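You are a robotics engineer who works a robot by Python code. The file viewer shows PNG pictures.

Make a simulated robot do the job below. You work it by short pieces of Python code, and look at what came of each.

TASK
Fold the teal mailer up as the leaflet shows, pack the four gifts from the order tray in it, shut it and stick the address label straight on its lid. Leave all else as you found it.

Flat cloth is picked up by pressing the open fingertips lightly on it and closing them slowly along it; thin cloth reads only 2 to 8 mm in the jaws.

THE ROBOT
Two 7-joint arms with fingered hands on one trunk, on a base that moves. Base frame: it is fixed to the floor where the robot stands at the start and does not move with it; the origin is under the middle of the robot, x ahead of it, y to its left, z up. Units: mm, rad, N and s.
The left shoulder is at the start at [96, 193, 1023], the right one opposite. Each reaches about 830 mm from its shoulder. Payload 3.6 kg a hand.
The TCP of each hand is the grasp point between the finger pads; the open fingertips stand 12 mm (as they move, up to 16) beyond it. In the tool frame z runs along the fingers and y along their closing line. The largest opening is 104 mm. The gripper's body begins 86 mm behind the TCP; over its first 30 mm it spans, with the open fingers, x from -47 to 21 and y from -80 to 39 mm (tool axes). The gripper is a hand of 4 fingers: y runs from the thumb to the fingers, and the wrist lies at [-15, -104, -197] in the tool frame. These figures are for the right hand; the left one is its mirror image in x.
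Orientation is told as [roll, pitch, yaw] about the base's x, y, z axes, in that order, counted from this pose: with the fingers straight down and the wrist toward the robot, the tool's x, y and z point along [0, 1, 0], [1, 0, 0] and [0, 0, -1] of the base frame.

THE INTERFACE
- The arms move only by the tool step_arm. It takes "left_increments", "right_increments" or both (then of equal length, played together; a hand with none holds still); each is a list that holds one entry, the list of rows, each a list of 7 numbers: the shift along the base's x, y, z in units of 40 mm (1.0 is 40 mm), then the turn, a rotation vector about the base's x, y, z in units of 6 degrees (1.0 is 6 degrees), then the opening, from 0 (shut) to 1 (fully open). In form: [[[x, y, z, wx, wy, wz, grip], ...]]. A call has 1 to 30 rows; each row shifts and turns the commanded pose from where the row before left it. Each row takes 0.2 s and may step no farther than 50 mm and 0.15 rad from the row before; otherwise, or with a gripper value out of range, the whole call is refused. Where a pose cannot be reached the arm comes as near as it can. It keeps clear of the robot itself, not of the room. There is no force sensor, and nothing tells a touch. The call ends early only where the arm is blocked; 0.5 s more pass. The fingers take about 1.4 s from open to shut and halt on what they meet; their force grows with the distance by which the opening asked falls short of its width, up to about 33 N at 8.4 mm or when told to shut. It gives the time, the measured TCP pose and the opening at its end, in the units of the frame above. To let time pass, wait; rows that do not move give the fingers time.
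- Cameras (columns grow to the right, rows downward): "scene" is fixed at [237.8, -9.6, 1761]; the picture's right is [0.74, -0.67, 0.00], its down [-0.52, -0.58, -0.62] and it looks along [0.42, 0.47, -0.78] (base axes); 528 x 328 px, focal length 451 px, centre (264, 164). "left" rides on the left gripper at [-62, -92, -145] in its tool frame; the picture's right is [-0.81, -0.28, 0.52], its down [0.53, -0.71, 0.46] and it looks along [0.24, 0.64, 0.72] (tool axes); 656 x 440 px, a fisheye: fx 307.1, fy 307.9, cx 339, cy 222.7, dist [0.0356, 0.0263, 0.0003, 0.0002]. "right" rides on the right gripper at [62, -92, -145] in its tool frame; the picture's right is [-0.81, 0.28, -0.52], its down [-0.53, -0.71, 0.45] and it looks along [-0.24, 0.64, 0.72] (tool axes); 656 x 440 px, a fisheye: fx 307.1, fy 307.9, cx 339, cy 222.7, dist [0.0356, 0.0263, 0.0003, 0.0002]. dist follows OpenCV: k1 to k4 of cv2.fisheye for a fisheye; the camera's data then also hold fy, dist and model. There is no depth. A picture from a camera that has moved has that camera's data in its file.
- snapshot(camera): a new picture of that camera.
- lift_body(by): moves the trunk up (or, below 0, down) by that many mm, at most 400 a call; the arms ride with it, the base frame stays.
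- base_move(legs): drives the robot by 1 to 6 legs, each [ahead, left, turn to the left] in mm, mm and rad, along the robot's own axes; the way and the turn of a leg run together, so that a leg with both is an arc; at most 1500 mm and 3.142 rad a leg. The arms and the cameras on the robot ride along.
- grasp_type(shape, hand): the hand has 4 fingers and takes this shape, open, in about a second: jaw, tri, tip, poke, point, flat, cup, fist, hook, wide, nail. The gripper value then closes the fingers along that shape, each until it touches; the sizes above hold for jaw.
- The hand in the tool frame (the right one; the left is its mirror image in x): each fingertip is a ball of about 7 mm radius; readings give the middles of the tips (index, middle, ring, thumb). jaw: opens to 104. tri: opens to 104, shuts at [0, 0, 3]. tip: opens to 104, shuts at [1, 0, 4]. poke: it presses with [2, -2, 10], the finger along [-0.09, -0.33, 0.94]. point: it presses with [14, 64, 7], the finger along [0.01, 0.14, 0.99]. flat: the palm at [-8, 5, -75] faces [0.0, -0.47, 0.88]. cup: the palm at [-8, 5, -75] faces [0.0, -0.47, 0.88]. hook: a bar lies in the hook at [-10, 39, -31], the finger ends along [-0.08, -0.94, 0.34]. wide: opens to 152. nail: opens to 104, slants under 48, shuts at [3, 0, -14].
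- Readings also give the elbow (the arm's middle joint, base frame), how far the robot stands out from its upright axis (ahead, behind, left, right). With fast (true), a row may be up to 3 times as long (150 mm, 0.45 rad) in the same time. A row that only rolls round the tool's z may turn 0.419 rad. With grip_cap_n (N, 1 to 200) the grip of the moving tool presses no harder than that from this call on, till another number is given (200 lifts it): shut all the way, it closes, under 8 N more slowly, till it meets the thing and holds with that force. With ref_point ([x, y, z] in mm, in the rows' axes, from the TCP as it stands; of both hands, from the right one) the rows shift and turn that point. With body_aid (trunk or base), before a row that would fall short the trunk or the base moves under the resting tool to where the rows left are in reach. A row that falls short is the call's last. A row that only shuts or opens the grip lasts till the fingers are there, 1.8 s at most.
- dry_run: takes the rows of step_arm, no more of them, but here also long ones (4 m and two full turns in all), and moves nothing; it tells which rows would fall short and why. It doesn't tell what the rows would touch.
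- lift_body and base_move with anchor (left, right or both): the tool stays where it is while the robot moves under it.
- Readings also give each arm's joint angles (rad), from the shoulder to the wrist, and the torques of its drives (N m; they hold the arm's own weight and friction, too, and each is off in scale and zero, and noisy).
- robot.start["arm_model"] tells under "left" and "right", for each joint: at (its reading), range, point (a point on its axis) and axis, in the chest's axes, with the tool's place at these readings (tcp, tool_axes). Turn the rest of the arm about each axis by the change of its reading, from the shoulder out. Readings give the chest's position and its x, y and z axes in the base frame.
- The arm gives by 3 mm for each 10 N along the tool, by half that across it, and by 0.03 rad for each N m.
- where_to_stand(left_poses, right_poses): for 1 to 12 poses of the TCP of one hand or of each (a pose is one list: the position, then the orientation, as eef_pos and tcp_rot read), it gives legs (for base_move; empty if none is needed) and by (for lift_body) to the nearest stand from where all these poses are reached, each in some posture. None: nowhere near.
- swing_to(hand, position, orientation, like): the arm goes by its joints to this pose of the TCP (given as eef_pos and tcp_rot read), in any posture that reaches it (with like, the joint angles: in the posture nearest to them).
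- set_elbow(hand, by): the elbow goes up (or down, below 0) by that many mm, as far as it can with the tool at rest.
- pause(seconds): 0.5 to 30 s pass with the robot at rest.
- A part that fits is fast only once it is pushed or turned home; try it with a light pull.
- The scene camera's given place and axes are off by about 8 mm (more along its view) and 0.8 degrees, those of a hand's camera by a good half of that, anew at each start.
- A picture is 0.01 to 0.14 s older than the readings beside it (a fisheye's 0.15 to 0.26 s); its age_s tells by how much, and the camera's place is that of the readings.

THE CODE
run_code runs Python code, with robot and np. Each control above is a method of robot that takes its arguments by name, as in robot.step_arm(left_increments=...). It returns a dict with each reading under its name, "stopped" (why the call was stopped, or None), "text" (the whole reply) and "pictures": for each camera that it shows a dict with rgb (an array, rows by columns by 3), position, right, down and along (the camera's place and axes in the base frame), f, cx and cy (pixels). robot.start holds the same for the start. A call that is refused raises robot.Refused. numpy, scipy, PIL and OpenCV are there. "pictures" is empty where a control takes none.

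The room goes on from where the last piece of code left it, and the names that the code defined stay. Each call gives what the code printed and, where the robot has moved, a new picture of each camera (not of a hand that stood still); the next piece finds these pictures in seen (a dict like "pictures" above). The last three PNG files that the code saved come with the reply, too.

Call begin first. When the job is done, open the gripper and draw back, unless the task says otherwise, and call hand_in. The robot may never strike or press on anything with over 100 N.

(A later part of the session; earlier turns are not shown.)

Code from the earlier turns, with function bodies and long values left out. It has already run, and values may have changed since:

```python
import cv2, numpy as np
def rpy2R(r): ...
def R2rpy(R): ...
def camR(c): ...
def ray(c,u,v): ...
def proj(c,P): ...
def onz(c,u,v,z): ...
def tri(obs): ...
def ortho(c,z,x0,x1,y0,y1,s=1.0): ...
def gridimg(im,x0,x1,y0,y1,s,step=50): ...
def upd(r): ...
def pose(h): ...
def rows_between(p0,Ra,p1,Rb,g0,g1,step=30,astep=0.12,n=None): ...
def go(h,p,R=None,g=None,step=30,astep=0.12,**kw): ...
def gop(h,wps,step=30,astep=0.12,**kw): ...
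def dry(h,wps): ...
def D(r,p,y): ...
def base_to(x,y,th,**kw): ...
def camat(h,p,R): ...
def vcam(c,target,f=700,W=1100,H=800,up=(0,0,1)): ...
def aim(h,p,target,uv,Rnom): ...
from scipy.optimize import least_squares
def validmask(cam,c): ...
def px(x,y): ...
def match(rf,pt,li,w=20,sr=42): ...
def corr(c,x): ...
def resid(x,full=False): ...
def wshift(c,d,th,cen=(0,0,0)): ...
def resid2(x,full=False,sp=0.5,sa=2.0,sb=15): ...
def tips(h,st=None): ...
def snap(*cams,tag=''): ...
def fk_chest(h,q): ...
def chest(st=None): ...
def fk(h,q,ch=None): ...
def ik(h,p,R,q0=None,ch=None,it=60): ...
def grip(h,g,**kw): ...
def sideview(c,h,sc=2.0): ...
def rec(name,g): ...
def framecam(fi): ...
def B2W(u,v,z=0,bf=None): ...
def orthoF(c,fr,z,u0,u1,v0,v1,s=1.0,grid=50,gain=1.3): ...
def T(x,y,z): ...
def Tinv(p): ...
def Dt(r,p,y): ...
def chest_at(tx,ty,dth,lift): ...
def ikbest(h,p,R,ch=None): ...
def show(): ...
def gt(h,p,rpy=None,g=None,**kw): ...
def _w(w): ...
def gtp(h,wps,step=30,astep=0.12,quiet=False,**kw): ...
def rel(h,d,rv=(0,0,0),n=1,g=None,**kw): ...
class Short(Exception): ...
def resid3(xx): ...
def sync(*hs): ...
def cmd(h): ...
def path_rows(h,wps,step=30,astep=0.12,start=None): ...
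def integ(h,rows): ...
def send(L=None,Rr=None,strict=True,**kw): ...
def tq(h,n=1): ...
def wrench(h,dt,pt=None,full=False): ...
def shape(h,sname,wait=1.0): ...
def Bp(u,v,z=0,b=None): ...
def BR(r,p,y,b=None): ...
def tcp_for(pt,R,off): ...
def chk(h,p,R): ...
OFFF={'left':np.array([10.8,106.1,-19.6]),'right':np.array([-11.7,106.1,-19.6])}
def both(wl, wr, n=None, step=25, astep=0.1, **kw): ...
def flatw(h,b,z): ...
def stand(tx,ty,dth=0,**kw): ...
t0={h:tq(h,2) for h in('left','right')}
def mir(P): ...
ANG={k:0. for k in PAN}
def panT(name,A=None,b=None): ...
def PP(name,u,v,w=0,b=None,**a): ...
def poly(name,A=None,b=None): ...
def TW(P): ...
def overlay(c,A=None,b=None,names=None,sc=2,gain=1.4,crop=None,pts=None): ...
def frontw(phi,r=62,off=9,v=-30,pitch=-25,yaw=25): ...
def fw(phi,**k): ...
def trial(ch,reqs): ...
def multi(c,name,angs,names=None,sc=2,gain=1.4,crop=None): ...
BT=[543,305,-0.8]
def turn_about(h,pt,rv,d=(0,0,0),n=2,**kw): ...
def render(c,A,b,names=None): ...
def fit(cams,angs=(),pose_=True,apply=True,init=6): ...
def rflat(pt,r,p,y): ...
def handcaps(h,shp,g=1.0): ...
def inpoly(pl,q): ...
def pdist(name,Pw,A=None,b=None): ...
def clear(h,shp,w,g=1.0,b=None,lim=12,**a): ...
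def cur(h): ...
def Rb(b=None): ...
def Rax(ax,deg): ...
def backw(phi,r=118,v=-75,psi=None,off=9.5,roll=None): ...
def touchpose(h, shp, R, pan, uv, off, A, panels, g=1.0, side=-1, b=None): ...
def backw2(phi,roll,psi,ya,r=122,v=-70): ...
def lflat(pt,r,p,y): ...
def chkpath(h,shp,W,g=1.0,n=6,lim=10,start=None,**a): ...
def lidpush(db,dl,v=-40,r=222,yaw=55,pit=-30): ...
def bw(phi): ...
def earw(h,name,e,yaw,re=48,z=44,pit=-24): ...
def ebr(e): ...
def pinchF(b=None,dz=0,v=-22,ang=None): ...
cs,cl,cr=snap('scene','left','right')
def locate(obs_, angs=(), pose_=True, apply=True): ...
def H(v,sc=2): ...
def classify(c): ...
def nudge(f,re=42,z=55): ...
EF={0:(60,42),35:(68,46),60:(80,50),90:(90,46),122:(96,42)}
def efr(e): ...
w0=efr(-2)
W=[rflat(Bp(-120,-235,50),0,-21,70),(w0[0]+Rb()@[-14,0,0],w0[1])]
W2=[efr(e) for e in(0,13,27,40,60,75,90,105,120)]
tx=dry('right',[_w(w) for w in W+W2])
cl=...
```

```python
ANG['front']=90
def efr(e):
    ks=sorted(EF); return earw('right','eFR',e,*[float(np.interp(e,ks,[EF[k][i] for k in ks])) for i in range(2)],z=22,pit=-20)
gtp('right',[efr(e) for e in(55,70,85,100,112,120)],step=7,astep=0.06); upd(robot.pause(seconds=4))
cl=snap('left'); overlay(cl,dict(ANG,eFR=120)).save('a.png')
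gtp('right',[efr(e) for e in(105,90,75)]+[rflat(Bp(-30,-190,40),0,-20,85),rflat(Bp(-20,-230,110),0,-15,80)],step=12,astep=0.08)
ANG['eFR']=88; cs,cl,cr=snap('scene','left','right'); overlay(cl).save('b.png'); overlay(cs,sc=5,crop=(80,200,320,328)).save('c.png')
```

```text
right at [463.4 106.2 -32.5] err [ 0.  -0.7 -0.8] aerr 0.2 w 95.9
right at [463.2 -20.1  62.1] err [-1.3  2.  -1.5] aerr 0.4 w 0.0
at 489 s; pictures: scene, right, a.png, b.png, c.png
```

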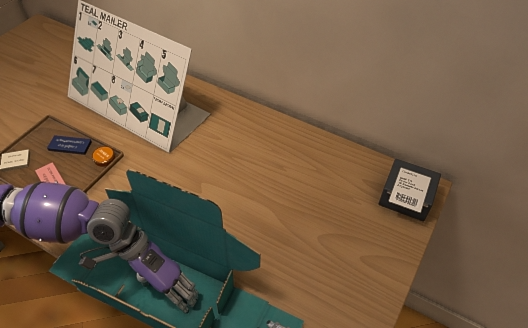

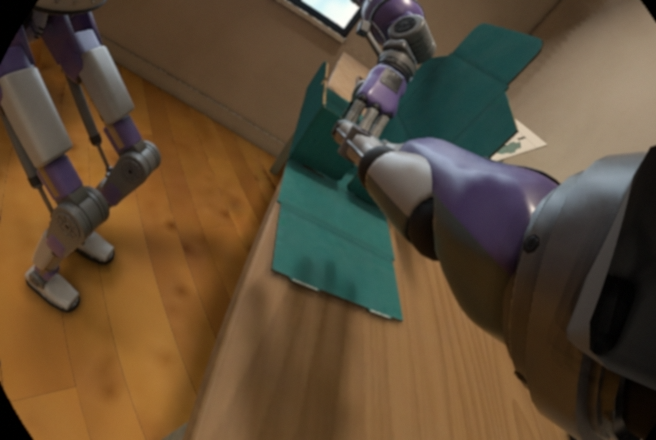

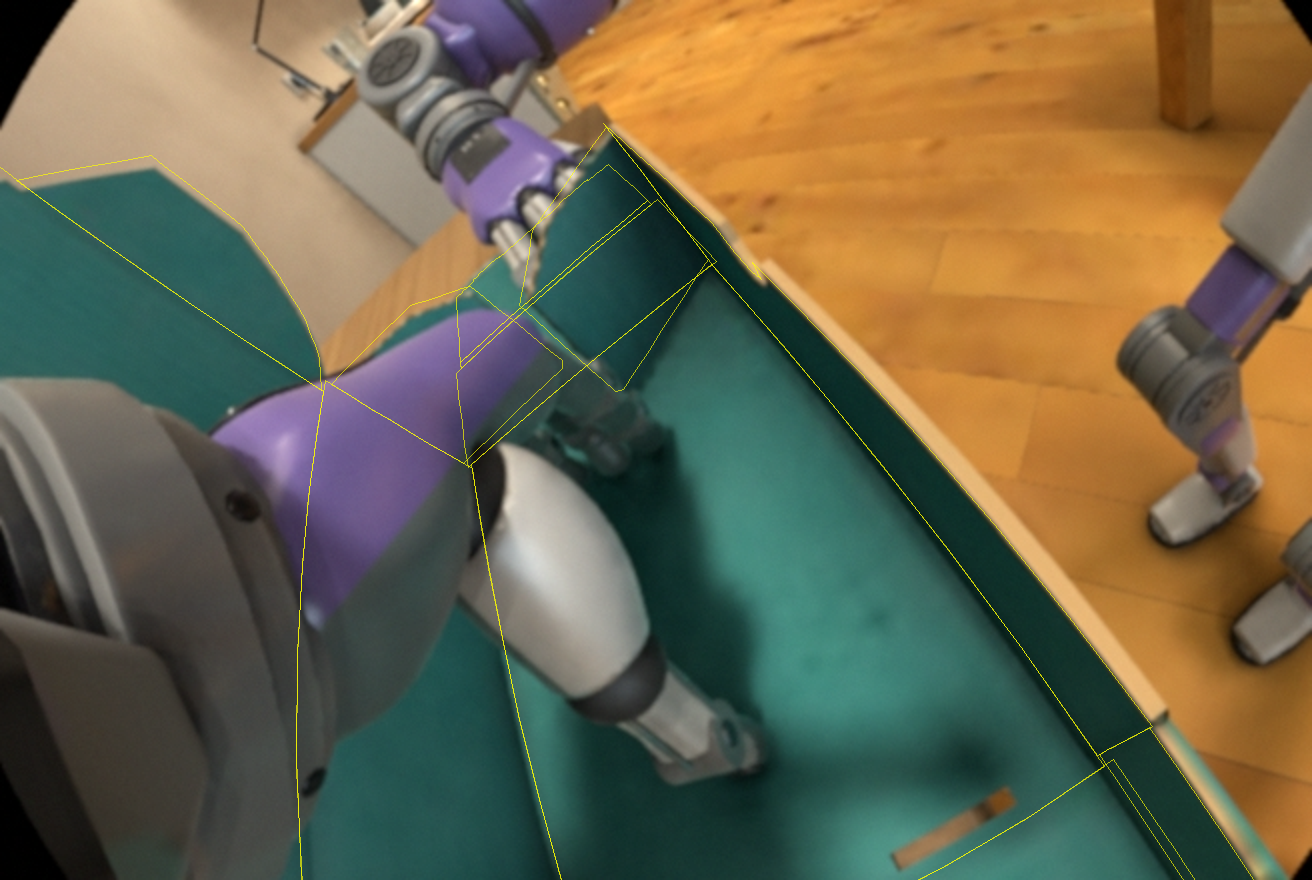

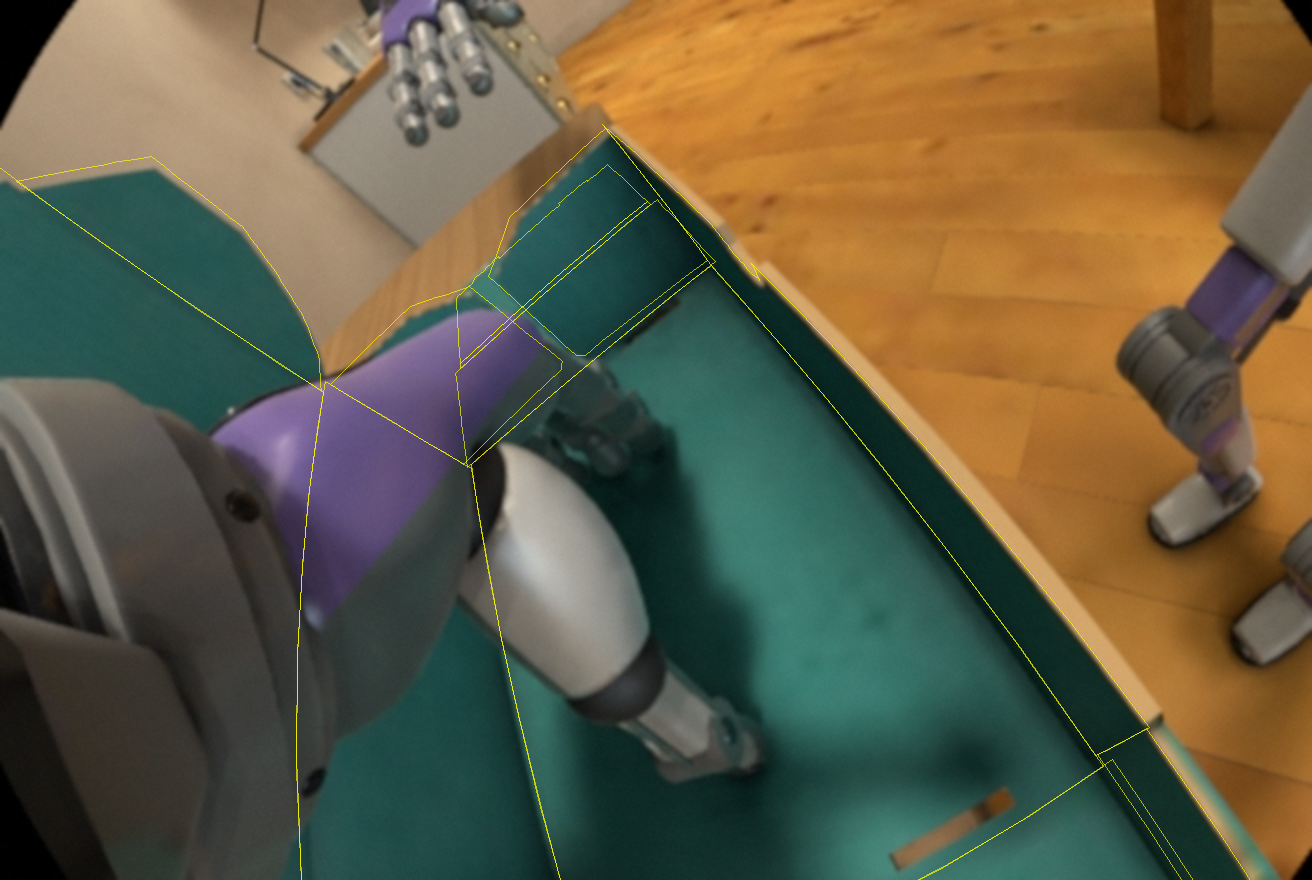

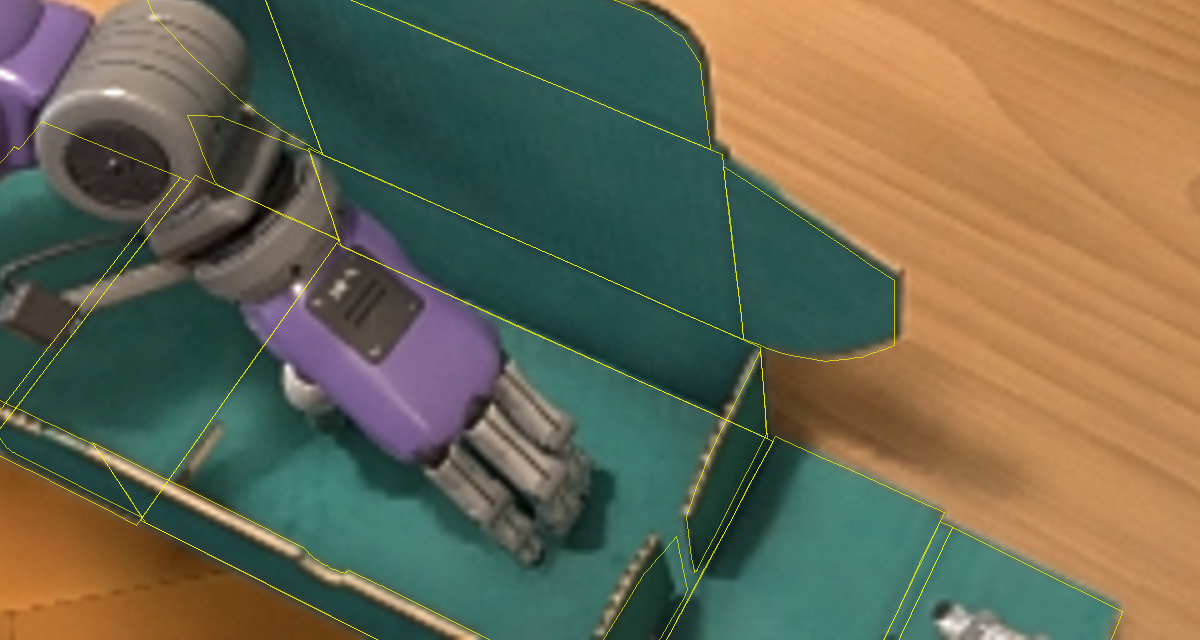

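```python
ANG.update(eFR=96,front=89.5,back=87.5)
_clear0=clear
def clear(h,shp,w,g=1.0,b=None,lim=12,**a):
    out=_clear0(h,shp,w,g,b,lim,**a)
    P,r,N=handcaps(h,shp,g); R=w[1] if np.shape(w[1])==(3,3) else D(*w[1]); Pw=np.asarray(w[0])+P@R.T
    for nm,lo,hi in OBS:
        d=np.linalg.norm(np.maximum(np.maximum(np.array(lo)-Pw,Pw-np.array(hi)),0),axis=1)-r; i=d.argmin()
        if d[i]<lim: out[nm]=f'{d[i]:.0f} {N[i]}'
    return out
OBS=[('tray',(503,675,0),(750,990,35)),('leaflet',(812,570,0),(1012,1010,320)),('disp',(950,-120,0),(1110,12,75))]
p,_=cmd('left'); WL=[(p+[0,0,25],),(Bp(0,25,130),),(Bp(-20,200,160),BR(0,-10,-80))]
chkpath('left','jaw',WL); gtp('left',WL); shape('left','flat',0); shape('right','jaw',0.5)
WR=[(Bp(-5,-200,170),BR(0,-5,88)),(Bp(0,-15,125),BR(0,0,90)),(Bp(3,-15,26),)]
chkpath('right','jaw',WR); print(dry('right',[_w(w) for w in WR])[:200])
```

```text
seg 0 {'base': '2 thumb', 'table': '5 thumb'}
left at [440.  503.9 158.5] err [-1.8  1.9 -1.5] aerr 0.3 w 100.9
every row is in reach
right fingertips at the last pose, as now bent (base frame): [[358.0, 467.0, 802.0], [374.0, 473.0, 801.0], [390.0, 481.0, 805.0], [407.0, 359.0, 804.0]]
at 496 s; pictures: scene, right, left
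```

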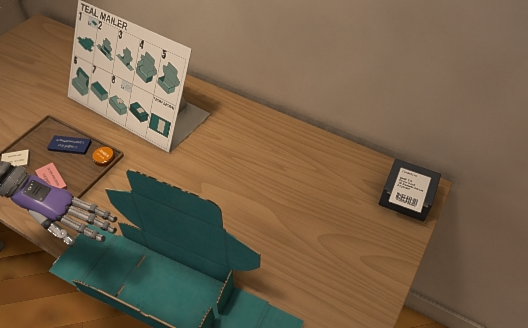

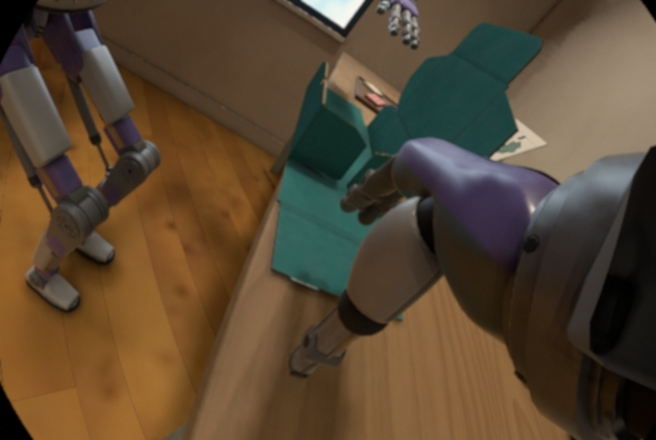

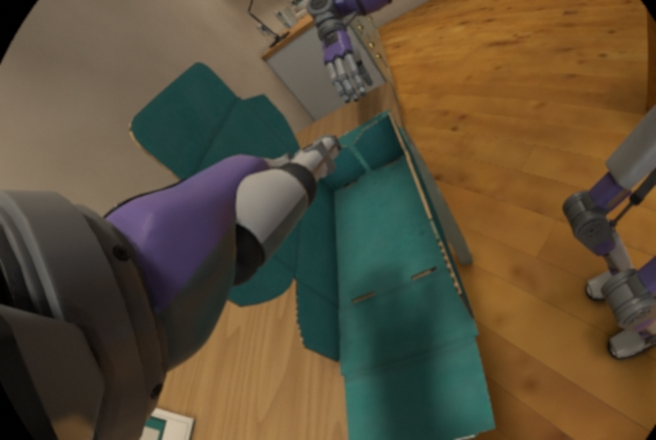

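```python
gtp('left',[lflat(Bp(-60,230,150),0,-16,-75)])
gtp('right',WR); t0['right']=tq('right',2)
gt('right',Bp(3,-15,3),step=8); print(wrench('right',tq('right',2)-t0['right']),Tinv(tips('right')))
cs,cl,cr=snap('scene','left','right'); fit([cs,cr],['back']); overlay(cr).save('a.png')
def efl(e):
    ks=sorted(EF); y_,re=[float(np.interp(e,ks,[EF[k][i] for k in ks])) for i in range(2)]
    return earw('left','eFL',e,-y_,re,z=float(np.interp(e,[0,60],[19,22])),pit=-18)
w0=efl(0); W=[lflat(Bp(-120,235,60),0,-18,-68),(w0[0]+Rb()@[-14,0,0],w0[1])]
chkpath('left','flat',W); W2=[efl(e) for e in(0,13,27,40,55,70,85,100,110,116)]
for e in(0,45,90,116): print(clear('left','flat',efl(e),eFL=e))
tx=dry('left',[_w(w) for w in W+W2]); print(tx[:300])
```

```text
left at [354.8 615.  100.2] err [-0.2  0.4 -1.7] aerr 0.1 w 0.0
right at [486.3 290.8  22.6] err [ 0.7  0.5 -3.4] aerr 0.2 w 98.6
right at [486.9 291.2  12.3] err [1.2 0.9 9.3] aerr  w 97.1
[ 0.7 -0.  17.9] [[475.3 348.9  11.4]
 [492.8 349.8  10.9]
 [508.9 353.9  15.1]
 [493.2 232.1   9.7]]
fit [482.7 303.8   5.8] {'back': np.float64(87.5)} cost 5360 -> 3497
{'eFL': '-0 ring', 'sL': '12 ring'}
{'eFL': '-0 ring'}
{'eFL': '-0 middle'}
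{'eFL': '-0 middle'}
every row is in reach
left fingertips at the last pose, as now bent (base frame): [[284.0, 516.0, 800.0], [309.0, 510.0, 803.0], [327.0, 525.0, 804.0], [243.0, 548.0, 813.0]]
at 503 s; pictures: scene, right, left, a.png
```

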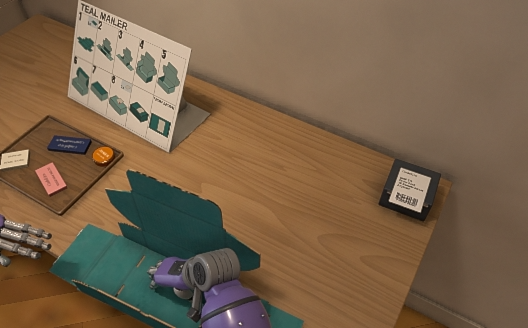

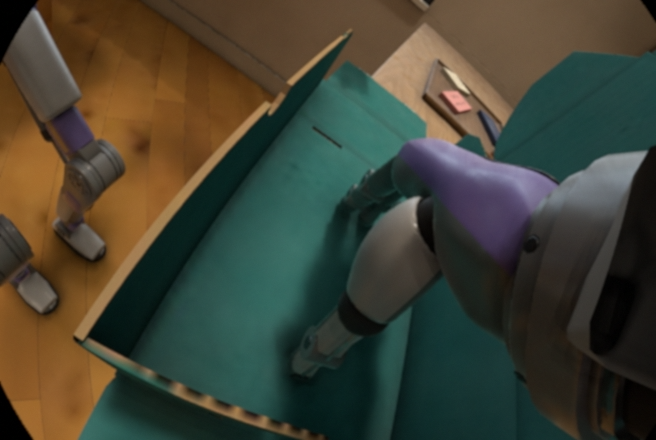

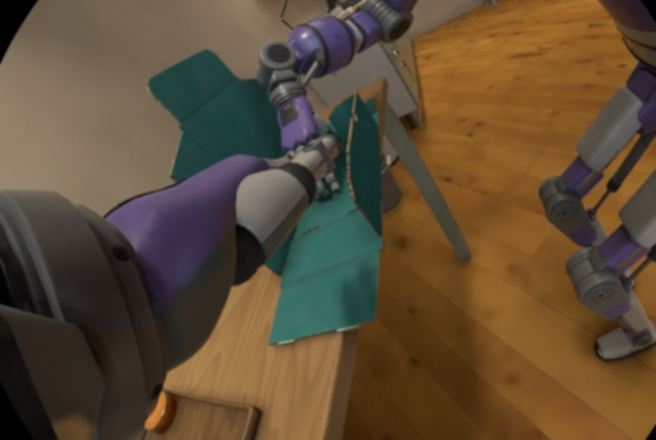

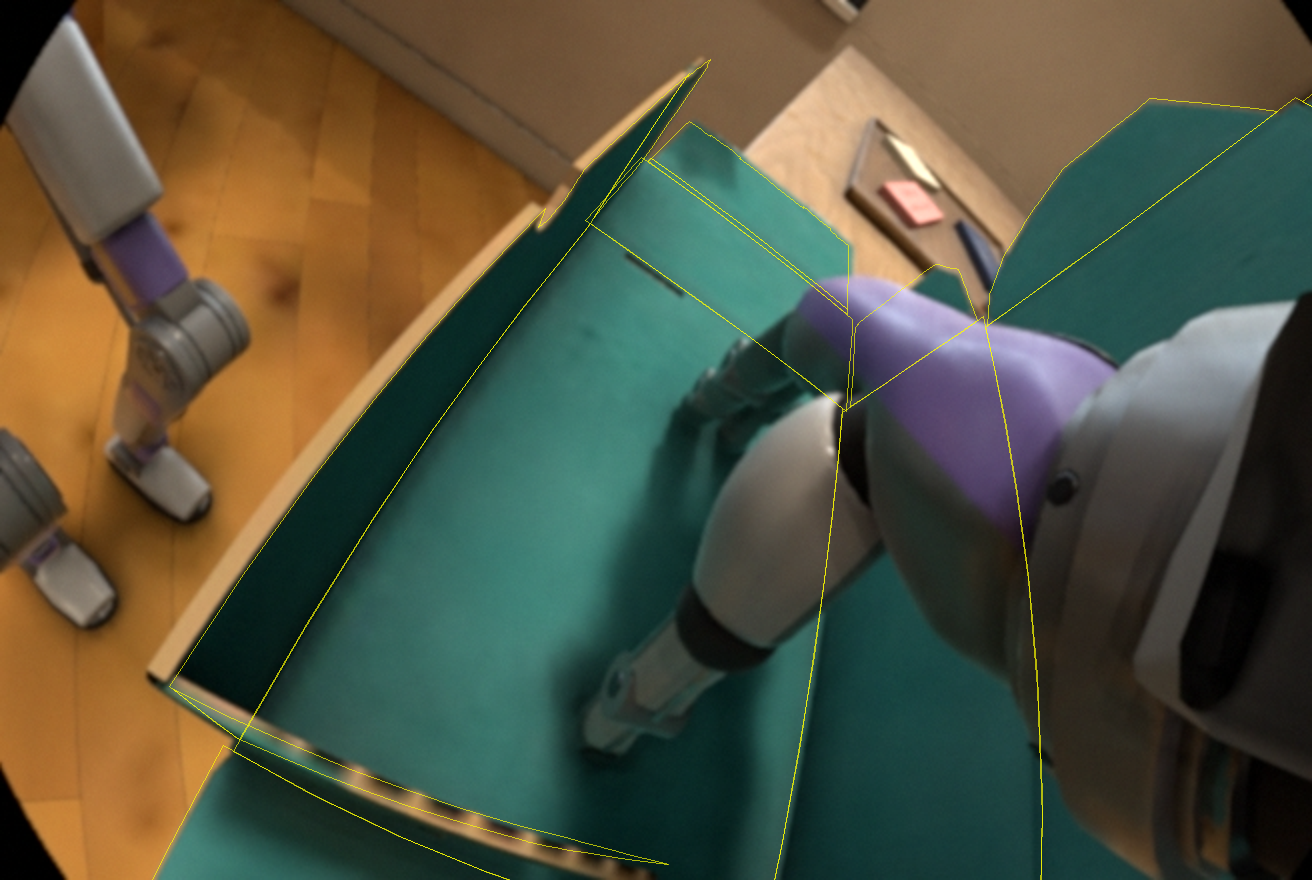

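```python
gtp('left',W); gtp('left',W2[:4],step=6,astep=0.06)
cr=snap('right'); overlay(cr,dict(ANG,eFL=40)).save('a.png')
```

```text
left at [290.  518.8 -31.2] err [-0.6 -0.4  0.4] aerr 0.1 w 0.0
left at [361.  537.9 -30.9] err [-0.6  0.8 -1.7] aerr 0.2 w 0.0
at 510 s; pictures: scene, right, left, a.png
```

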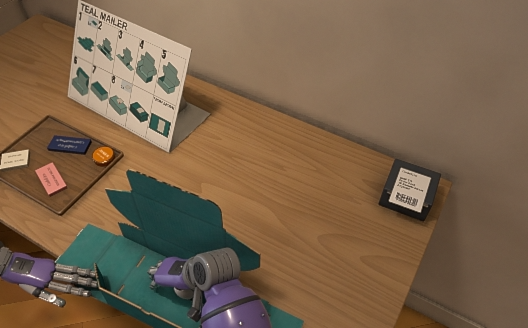

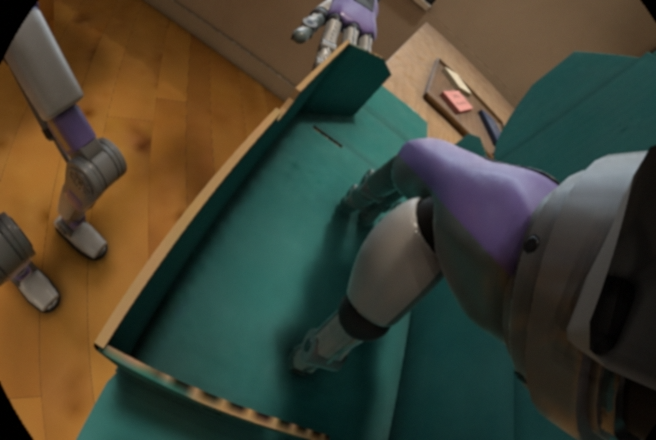

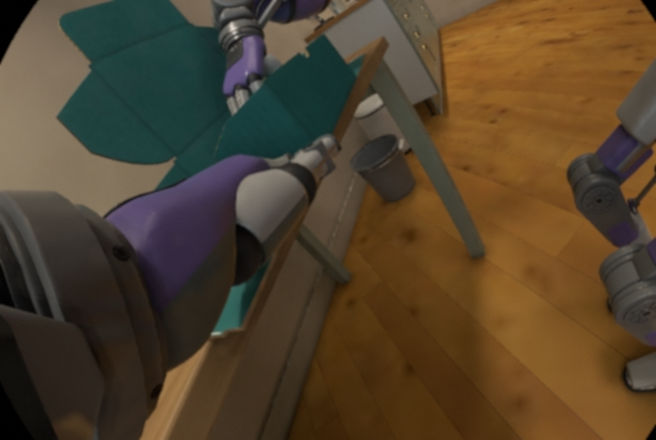

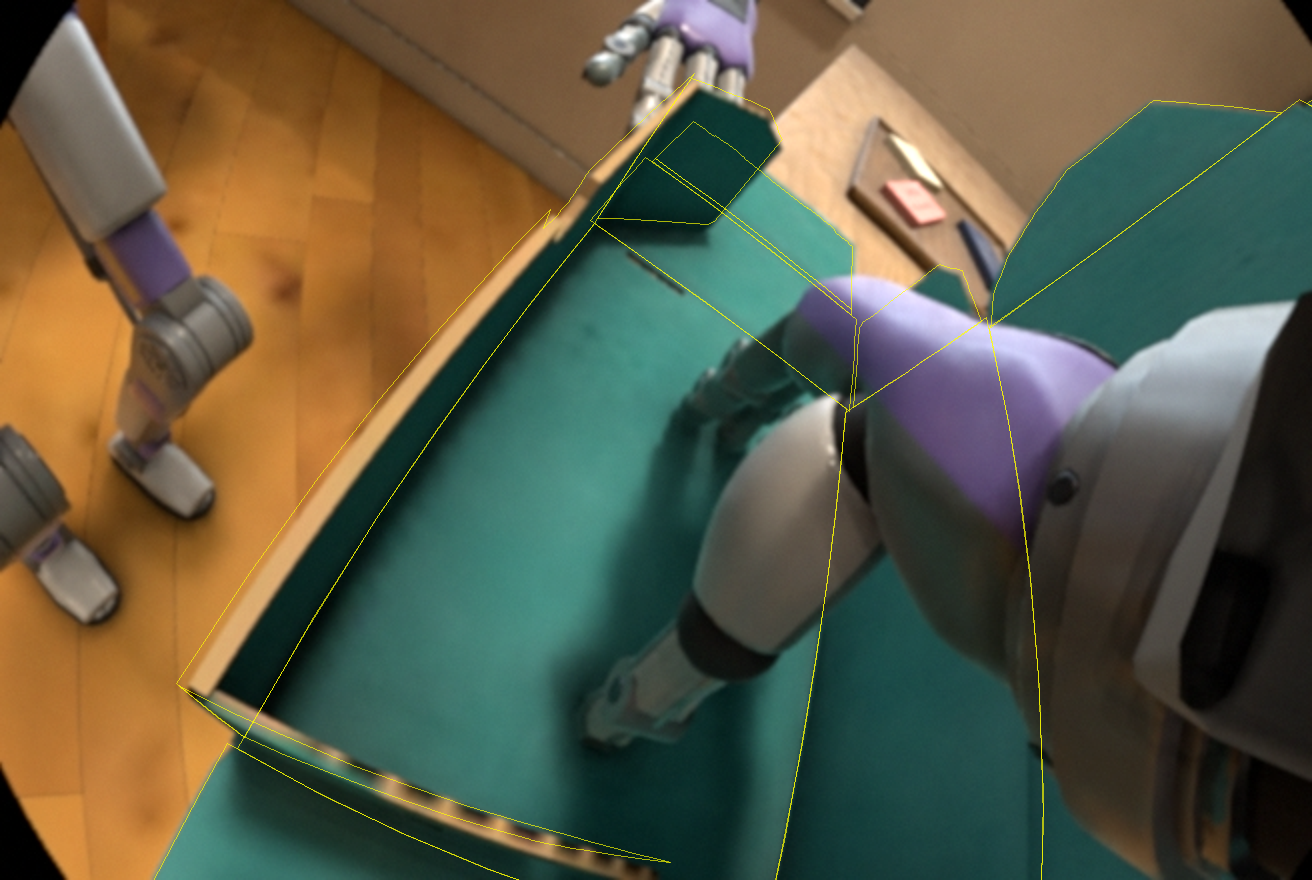

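```python
gtp('left',W2[4:],step=7,astep=0.06); upd(robot.pause(seconds=3))
gtp('left',[efl(e) for e in(105,90,75)]+[lflat(Bp(-30,190,45),0,-18,-85),lflat(Bp(0,240,80),0,-16,-88)],step=12,astep=0.08)
ANG['eFL']=90; cs,cr=snap('scene','right'); overlay(cr).save('a.png'); overlay(cs,sc=5,crop=(40,170,280,328)).save('c.png')
EB={0:(100,50),12:(100,50),35:(100,50),60:(96,50),90:(86,48),122:(76,44)}
def ebl(e):
    ks=sorted(EB); y_,re=[float(np.interp(e,ks,[EB[k][i] for k in ks])) for i in range(2)]
    return earw('left','eBL',e,-y_,re,z=24,pit=-16)
w0=ebl(0); W=[lflat(Bp(120,235,60),0,-16,-98),(w0[0]+Rb()@[14,0,0],w0[1])]
chkpath('left','flat',W); W2=[ebl(e) for e in(0,13,27,40,55,70,85,100,110,116)]
for e in(0,45,90,116): print(clear('left','flat',ebl(e),eBL=e))
tx=dry('left',[_w(w) for w in W+W2]); print(tx[:300])
```

```text
left at [426.6 499.2 -28.4] err [ 0.1  0.6 -0.3] aerr 0.3 w 0.0
left at [434.9 637.5  30. ] err [ 0.4  0.7 -1.9] aerr 0.3 w 0.0
{'eBL': '0 index'}
{'eBL': '0 index'}
{'eFL': '12 index', 'eBL': '-0 middle'}
{'eFL': '2 index', 'eBL': '-0 middle'}
left hand would fall short: row 1 (row 1: the arm is stretched; short by 4.0 mm and 0.0 rad; another posture of the arm reaches the last pose; with body_aid the robot looks for a place from which the rows are in reach)
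left fingertips at the last pose, as now bent (base frame): [[345.0, 531.0, 804.0
at 524 s; pictures: scene, left, a.png, c.png
```

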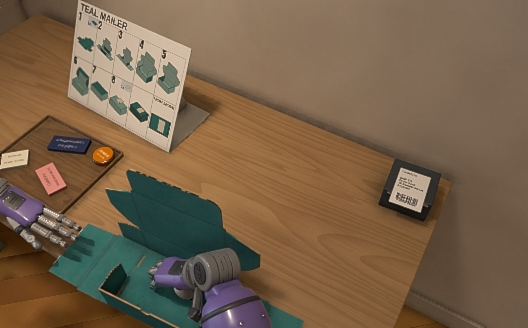

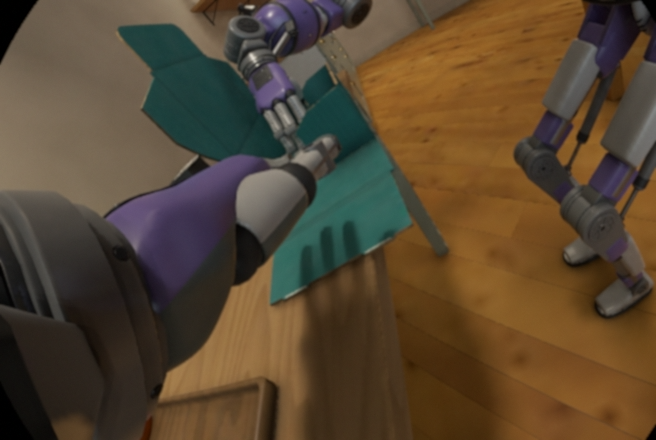

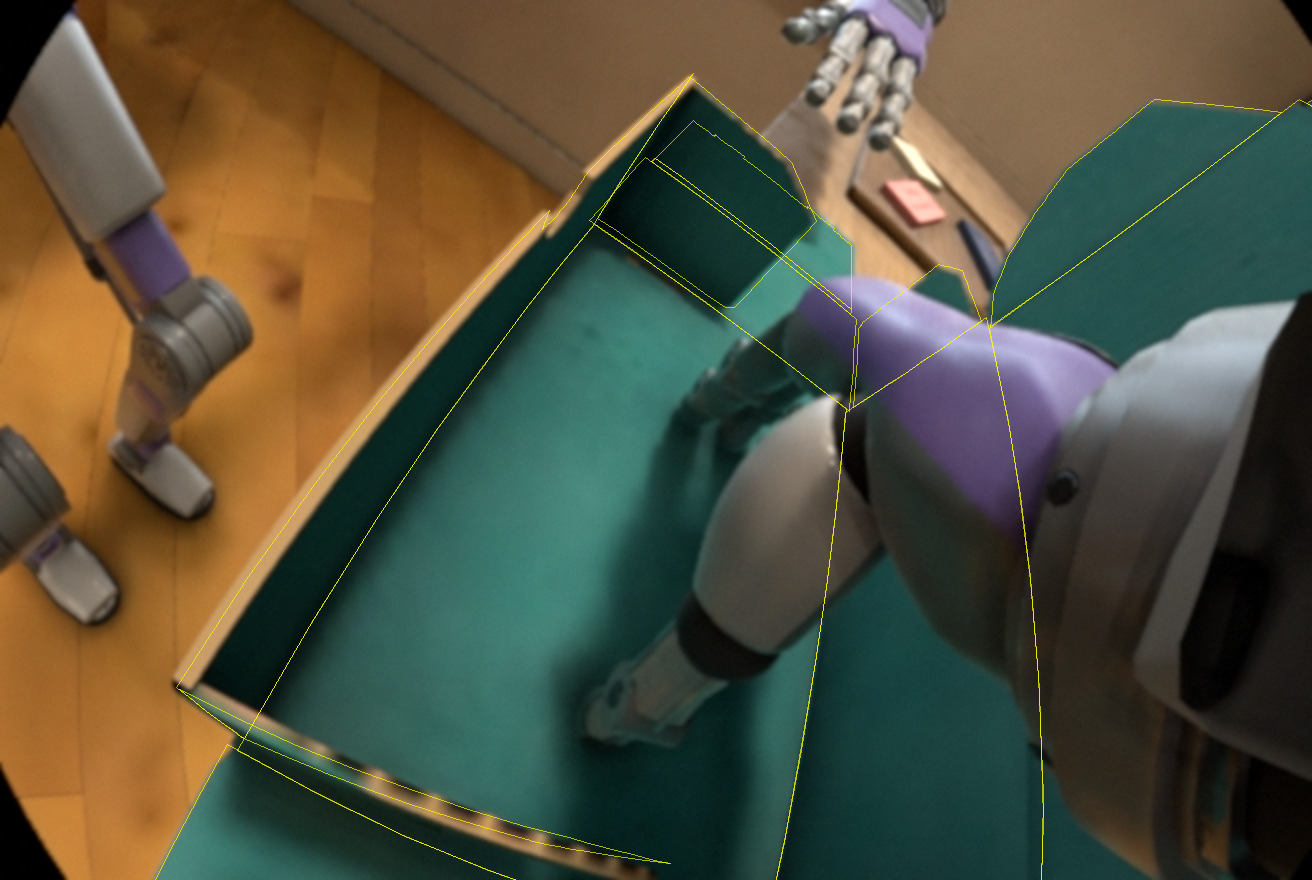

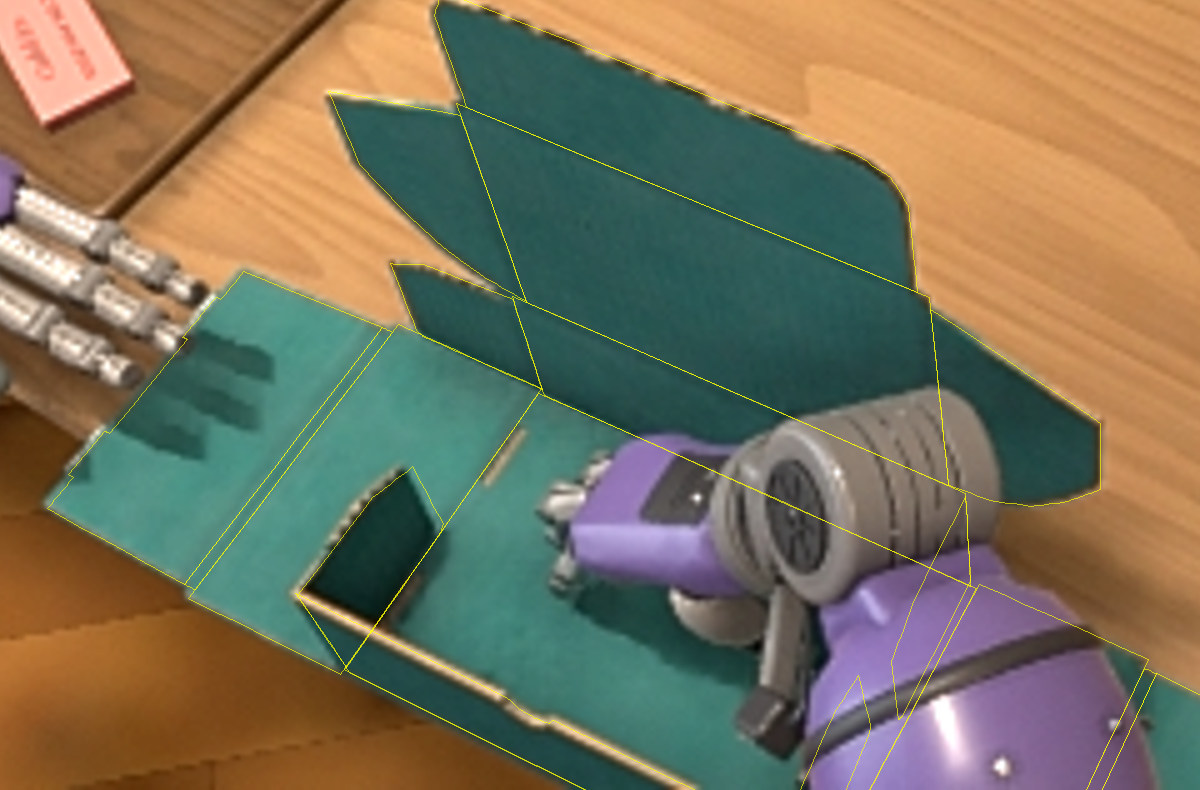

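```python
ANG['eFL']=91
EB={0:(98,50),12:(98,50),35:(99,50),60:(96,50),90:(86,44),122:(80,36)}
w0=ebl(0); W=[lflat(Bp(50,235,70),0,-16,-90),lflat(Bp(115,215,50),0,-16,-94),(w0[0]+Rb()@[10,0,0],w0[1])]
chkpath('left','flat',W); W2=[ebl(e) for e in(0,13,27,40,55,70,85,100,110,116)]
for e in(100,116): print(clear('left','flat',ebl(e),eBL=e))
tx=dry('left',[_w(w) for w in W+W2]); print(tx[:300])
if 'every row' in tx:
    gtp('left',W); gtp('left',W2[:4],step=6,astep=0.06)
    cs,cr=snap('scene','right'); overlay(cs,dict(ANG,eBL=40),sc=5,crop=(40,170,280,328)).save('c.png')
```

```text
seg 2 {'eBL': '10 index'}
{'eFL': '10 index', 'eBL': '-0 middle'}
{'back': '9 ring', 'eFL': '10 index', 'eBL': '0 middle'}
every row is in reach
left fingertips at the last pose, as now bent (base frame): [[350.0, 538.0, 804.0], [375.0, 539.0, 805.0], [390.0, 558.0, 808.0], [303.0, 561.0, 818.0]]
left at [574.3 575.7 -26.5] err [ 0.6 -0.8 -2.1] aerr 0.3 w 0.0
left at [514.5 568.6 -24.3] err [-0.6  0.5 -2.1] aerr 0.2 w 96.3
at 531 s; pictures: scene, left, c.png
```

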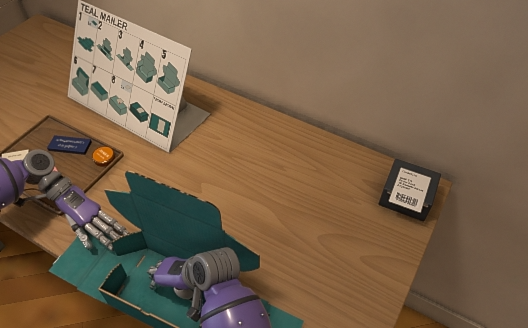

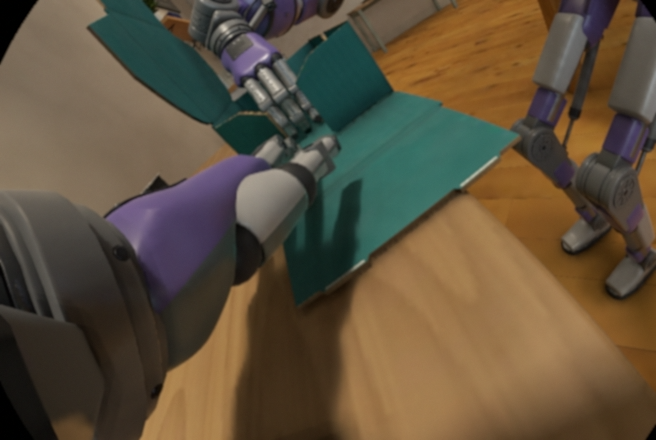

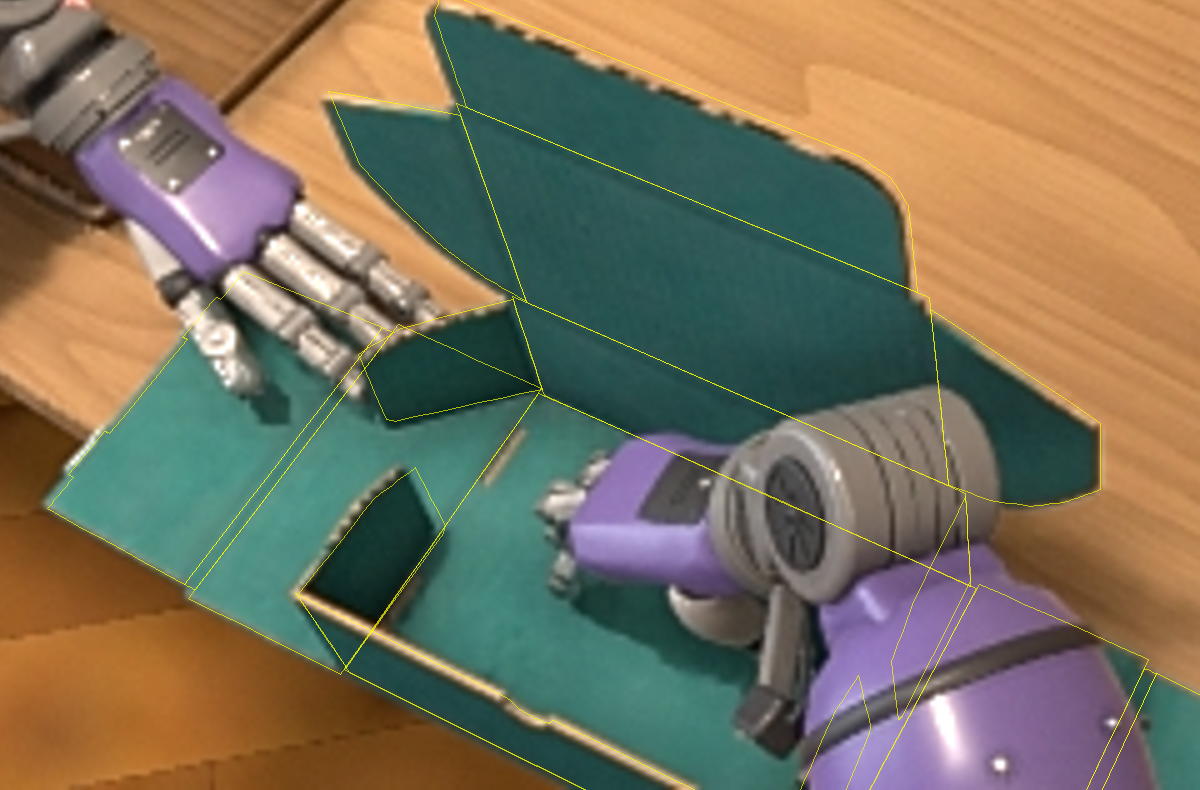

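```python
gtp('left',W2[4:],step=7,astep=0.06); upd(robot.pause(seconds=3))
gtp('left',[ebl(e) for e in(105,90,75)]+[lflat(Bp(20,190,45),0,-17,-85),lflat(Bp(-40,240,90),0,-16,-75)],step=12,astep=0.08)
ANG['eBL']=90; cs,cr,cl=snap('scene','right','left'); fit([cs],['back','lid'],pose_=False); overlay(cr).save('a.png'); overlay(cs,sc=5,crop=(40,170,280,328)).save('c.png'); overlay(cl).save('b.png')
```

```text
left at [474.8 506.  -24.4] err [-1.   1.6 -2.9] aerr 0.5 w 0.2
left at [374.1 624.1  41.1] err [-0.1 -0.8 -0.8] aerr 0.3 w 0.2
fit [482.7 303.8   5.8] {'back': np.float64(89.0), 'lid': np.float64(-2.2)} cost 1003 -> 730
at 544 s; pictures: scene, left, a.png, c.png, b.png
```

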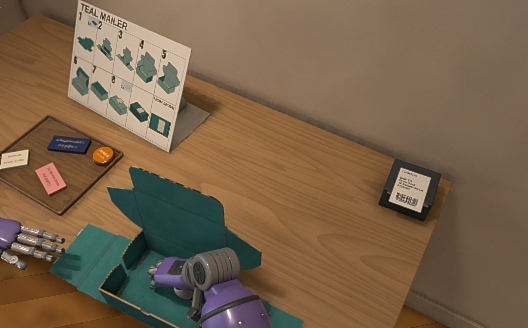

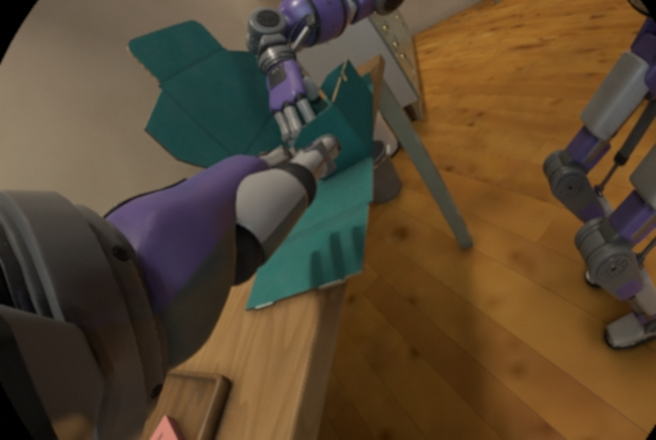

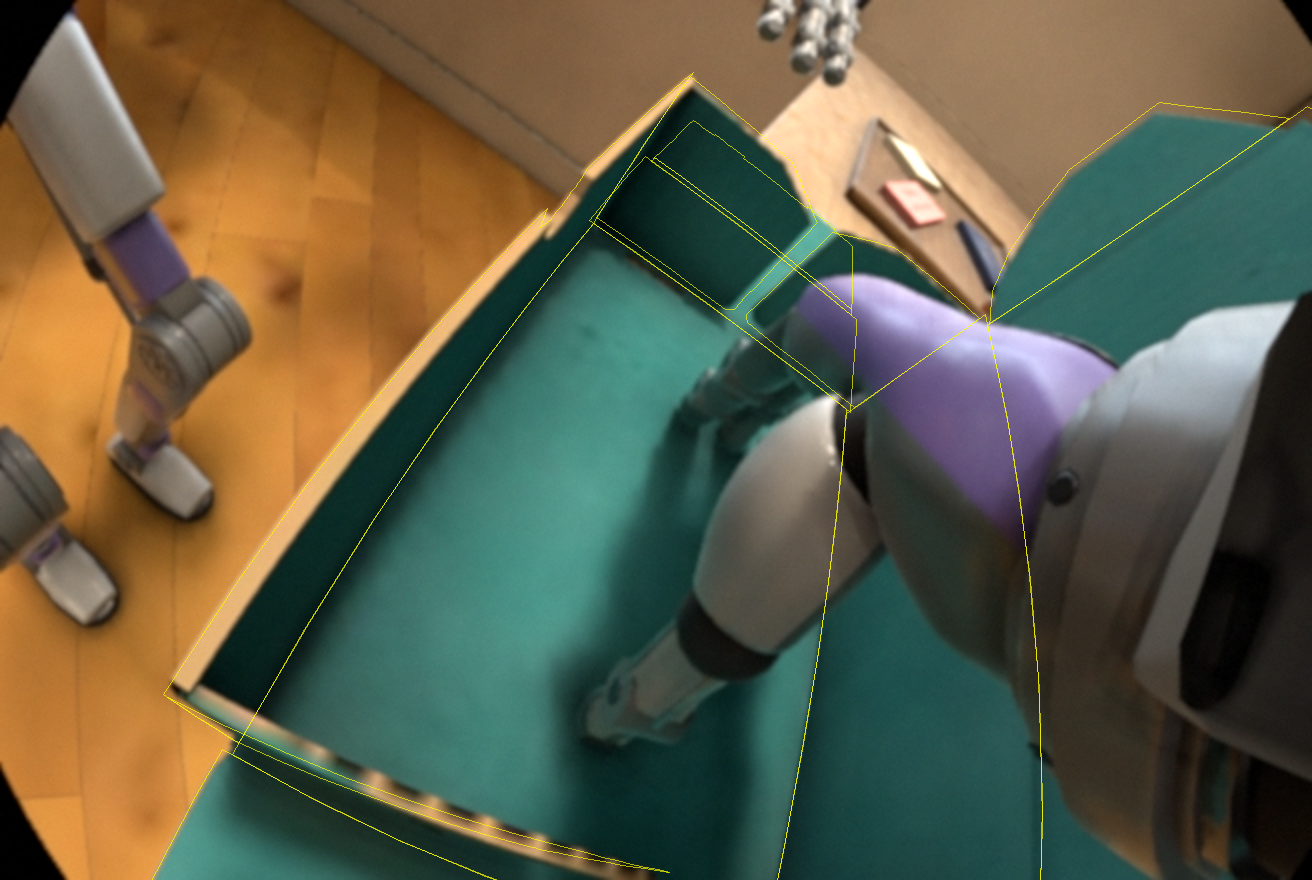

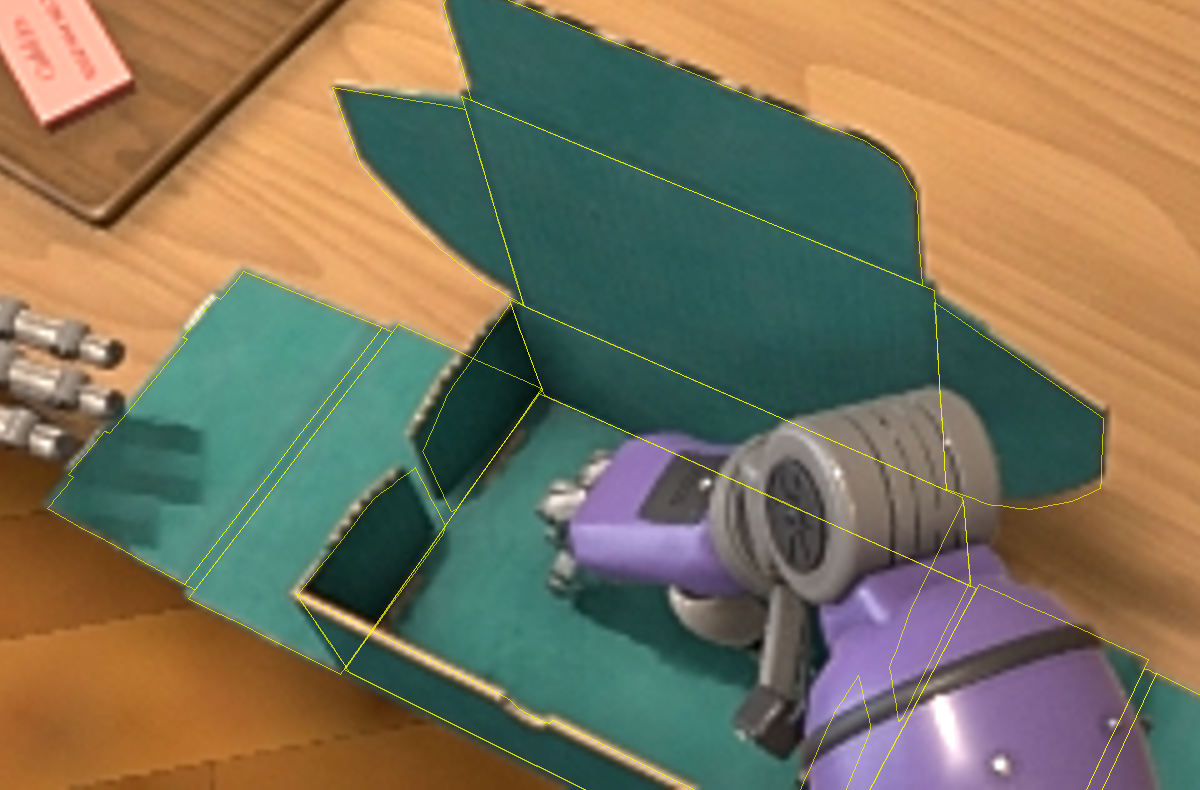

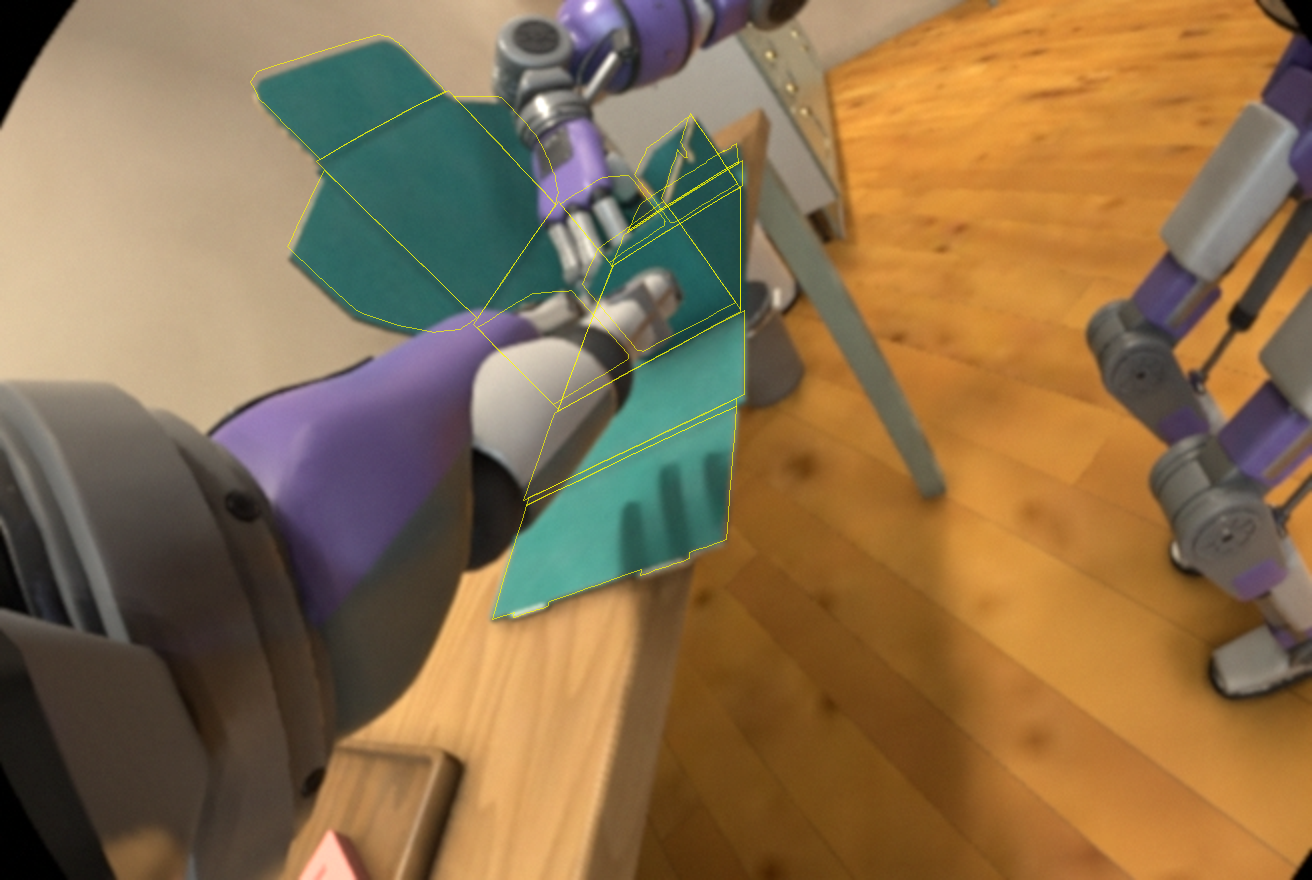

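```python
ANG.update(back=88,lid=-1,eBL=88)
def interp_tab(tab,x_):
    ks=sorted(tab); return [float(np.interp(x_,ks,[tab[k][i] for k in ks])) for i in range(len(tab[ks[0]]))]
SW={0:(-62,66,25,-36),20:(-60,66,35,-36),40:(-45,66,55,-30),60:(-25,66,75,-26),90:(-12,64,88,-24)}
def sidew(h,phi):
    sv=1 if h=='left' else -1; S='L' if sv>0 else 'R'
    u,r,yw,pit=interp_tab(SW,phi); A=dict(ANG); A['s'+S]=phi
    return touchpose(h,'flat',BR(0,pit,-sv*yw),'s'+S,(u,sv*(118+r)),OFFF[h],A,['s'+S,'p'+S,'i'+S])
for phi in(0,10,20,30,40,60,75,90): w=sidew('left',phi); print(phi,clear('left','flat',w,sL=phi),chk('left',*w))
w0=sidew('left',0); W=[lflat(Bp(-120,215,70),0,-30,-40),(w0[0]+Rb()@[-40,0,-16],w0[1]),(w0[0]+[0,0,-16],w0[1])]
chkpath('left','flat',W); W2=[sidew('left',a) for a in(0,10,20,30,40,50,60,75,90)]
tx=dry('left',[_w(w) for w in W+W2]); print(tx[:300])
```

```text
0 {'sL': '0 middle', 'pL': '3 ring', 'iL': '2 ring'} left e0 a0 mg0.28 q[-0.4  0.5  0.   2.2 -0.2  0.   0.5]
10 {'sL': '-0 middle', 'pL': '4 middle', 'iL': '6 ring'} left e0 a0 mg0.27 q[ 0.7  1.4 -1.5  2.2 -1.5 -0.9  2.2]
20 {'sL': '-0 middle', 'pL': '5 middle', 'iL': '9 middle'} left e0 a0 mg0.27 q[ 0.9  1.5 -1.6  2.2 -1.5 -0.8  2.4]
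30 {'sL': '0 index', 'pL': '7 middle', 'iL': '9 middle'} left e0 a0 mg0.30 q[-0.4  1.1  0.2  2.2 -0.1  0.2  0.8]
40 {'sL': '0 index', 'pL': '8 middle', 'iL': '11 middle'} left e0 a0 mg0.35 q[ 0.3  1.6 -0.7  2.2  0.9  0.4 -0. ]
60 {'sL': '-0 middle', 'pL': '10 middle'} left e0 a0 mg0.59 q[ 0.2  1.1  0.1  1.9  2.1 -0.9 -1.4]
75 {'sL': '0 middle', 'pL': '12 middle'} left e0 a0 mg0.66 q[ 0.5  1.1 -0.1  1.8  2.1 -1.1 -1.3]
90 {'eFL': '4 middle', 'eBL': '10 ring', 'sL': '0 middle'} left e0 a0 mg0.75 q[ 0.7  1.1 -0.3  1.8  2.1 -1.2 -1.3]
left hand would fall short: row 2, 3, 4, 5, 6, 7, 8, 9, 10 (row 2: joint 3 at its end (1 is at the shoulder); short by 117.0 mm and 0.279 rad; another posture of the arm reaches the last pose; with body_aid the robot looks for a place from which the rows are in reach)
left fingertips at the last pos
at 546 s; pictures: scene
```

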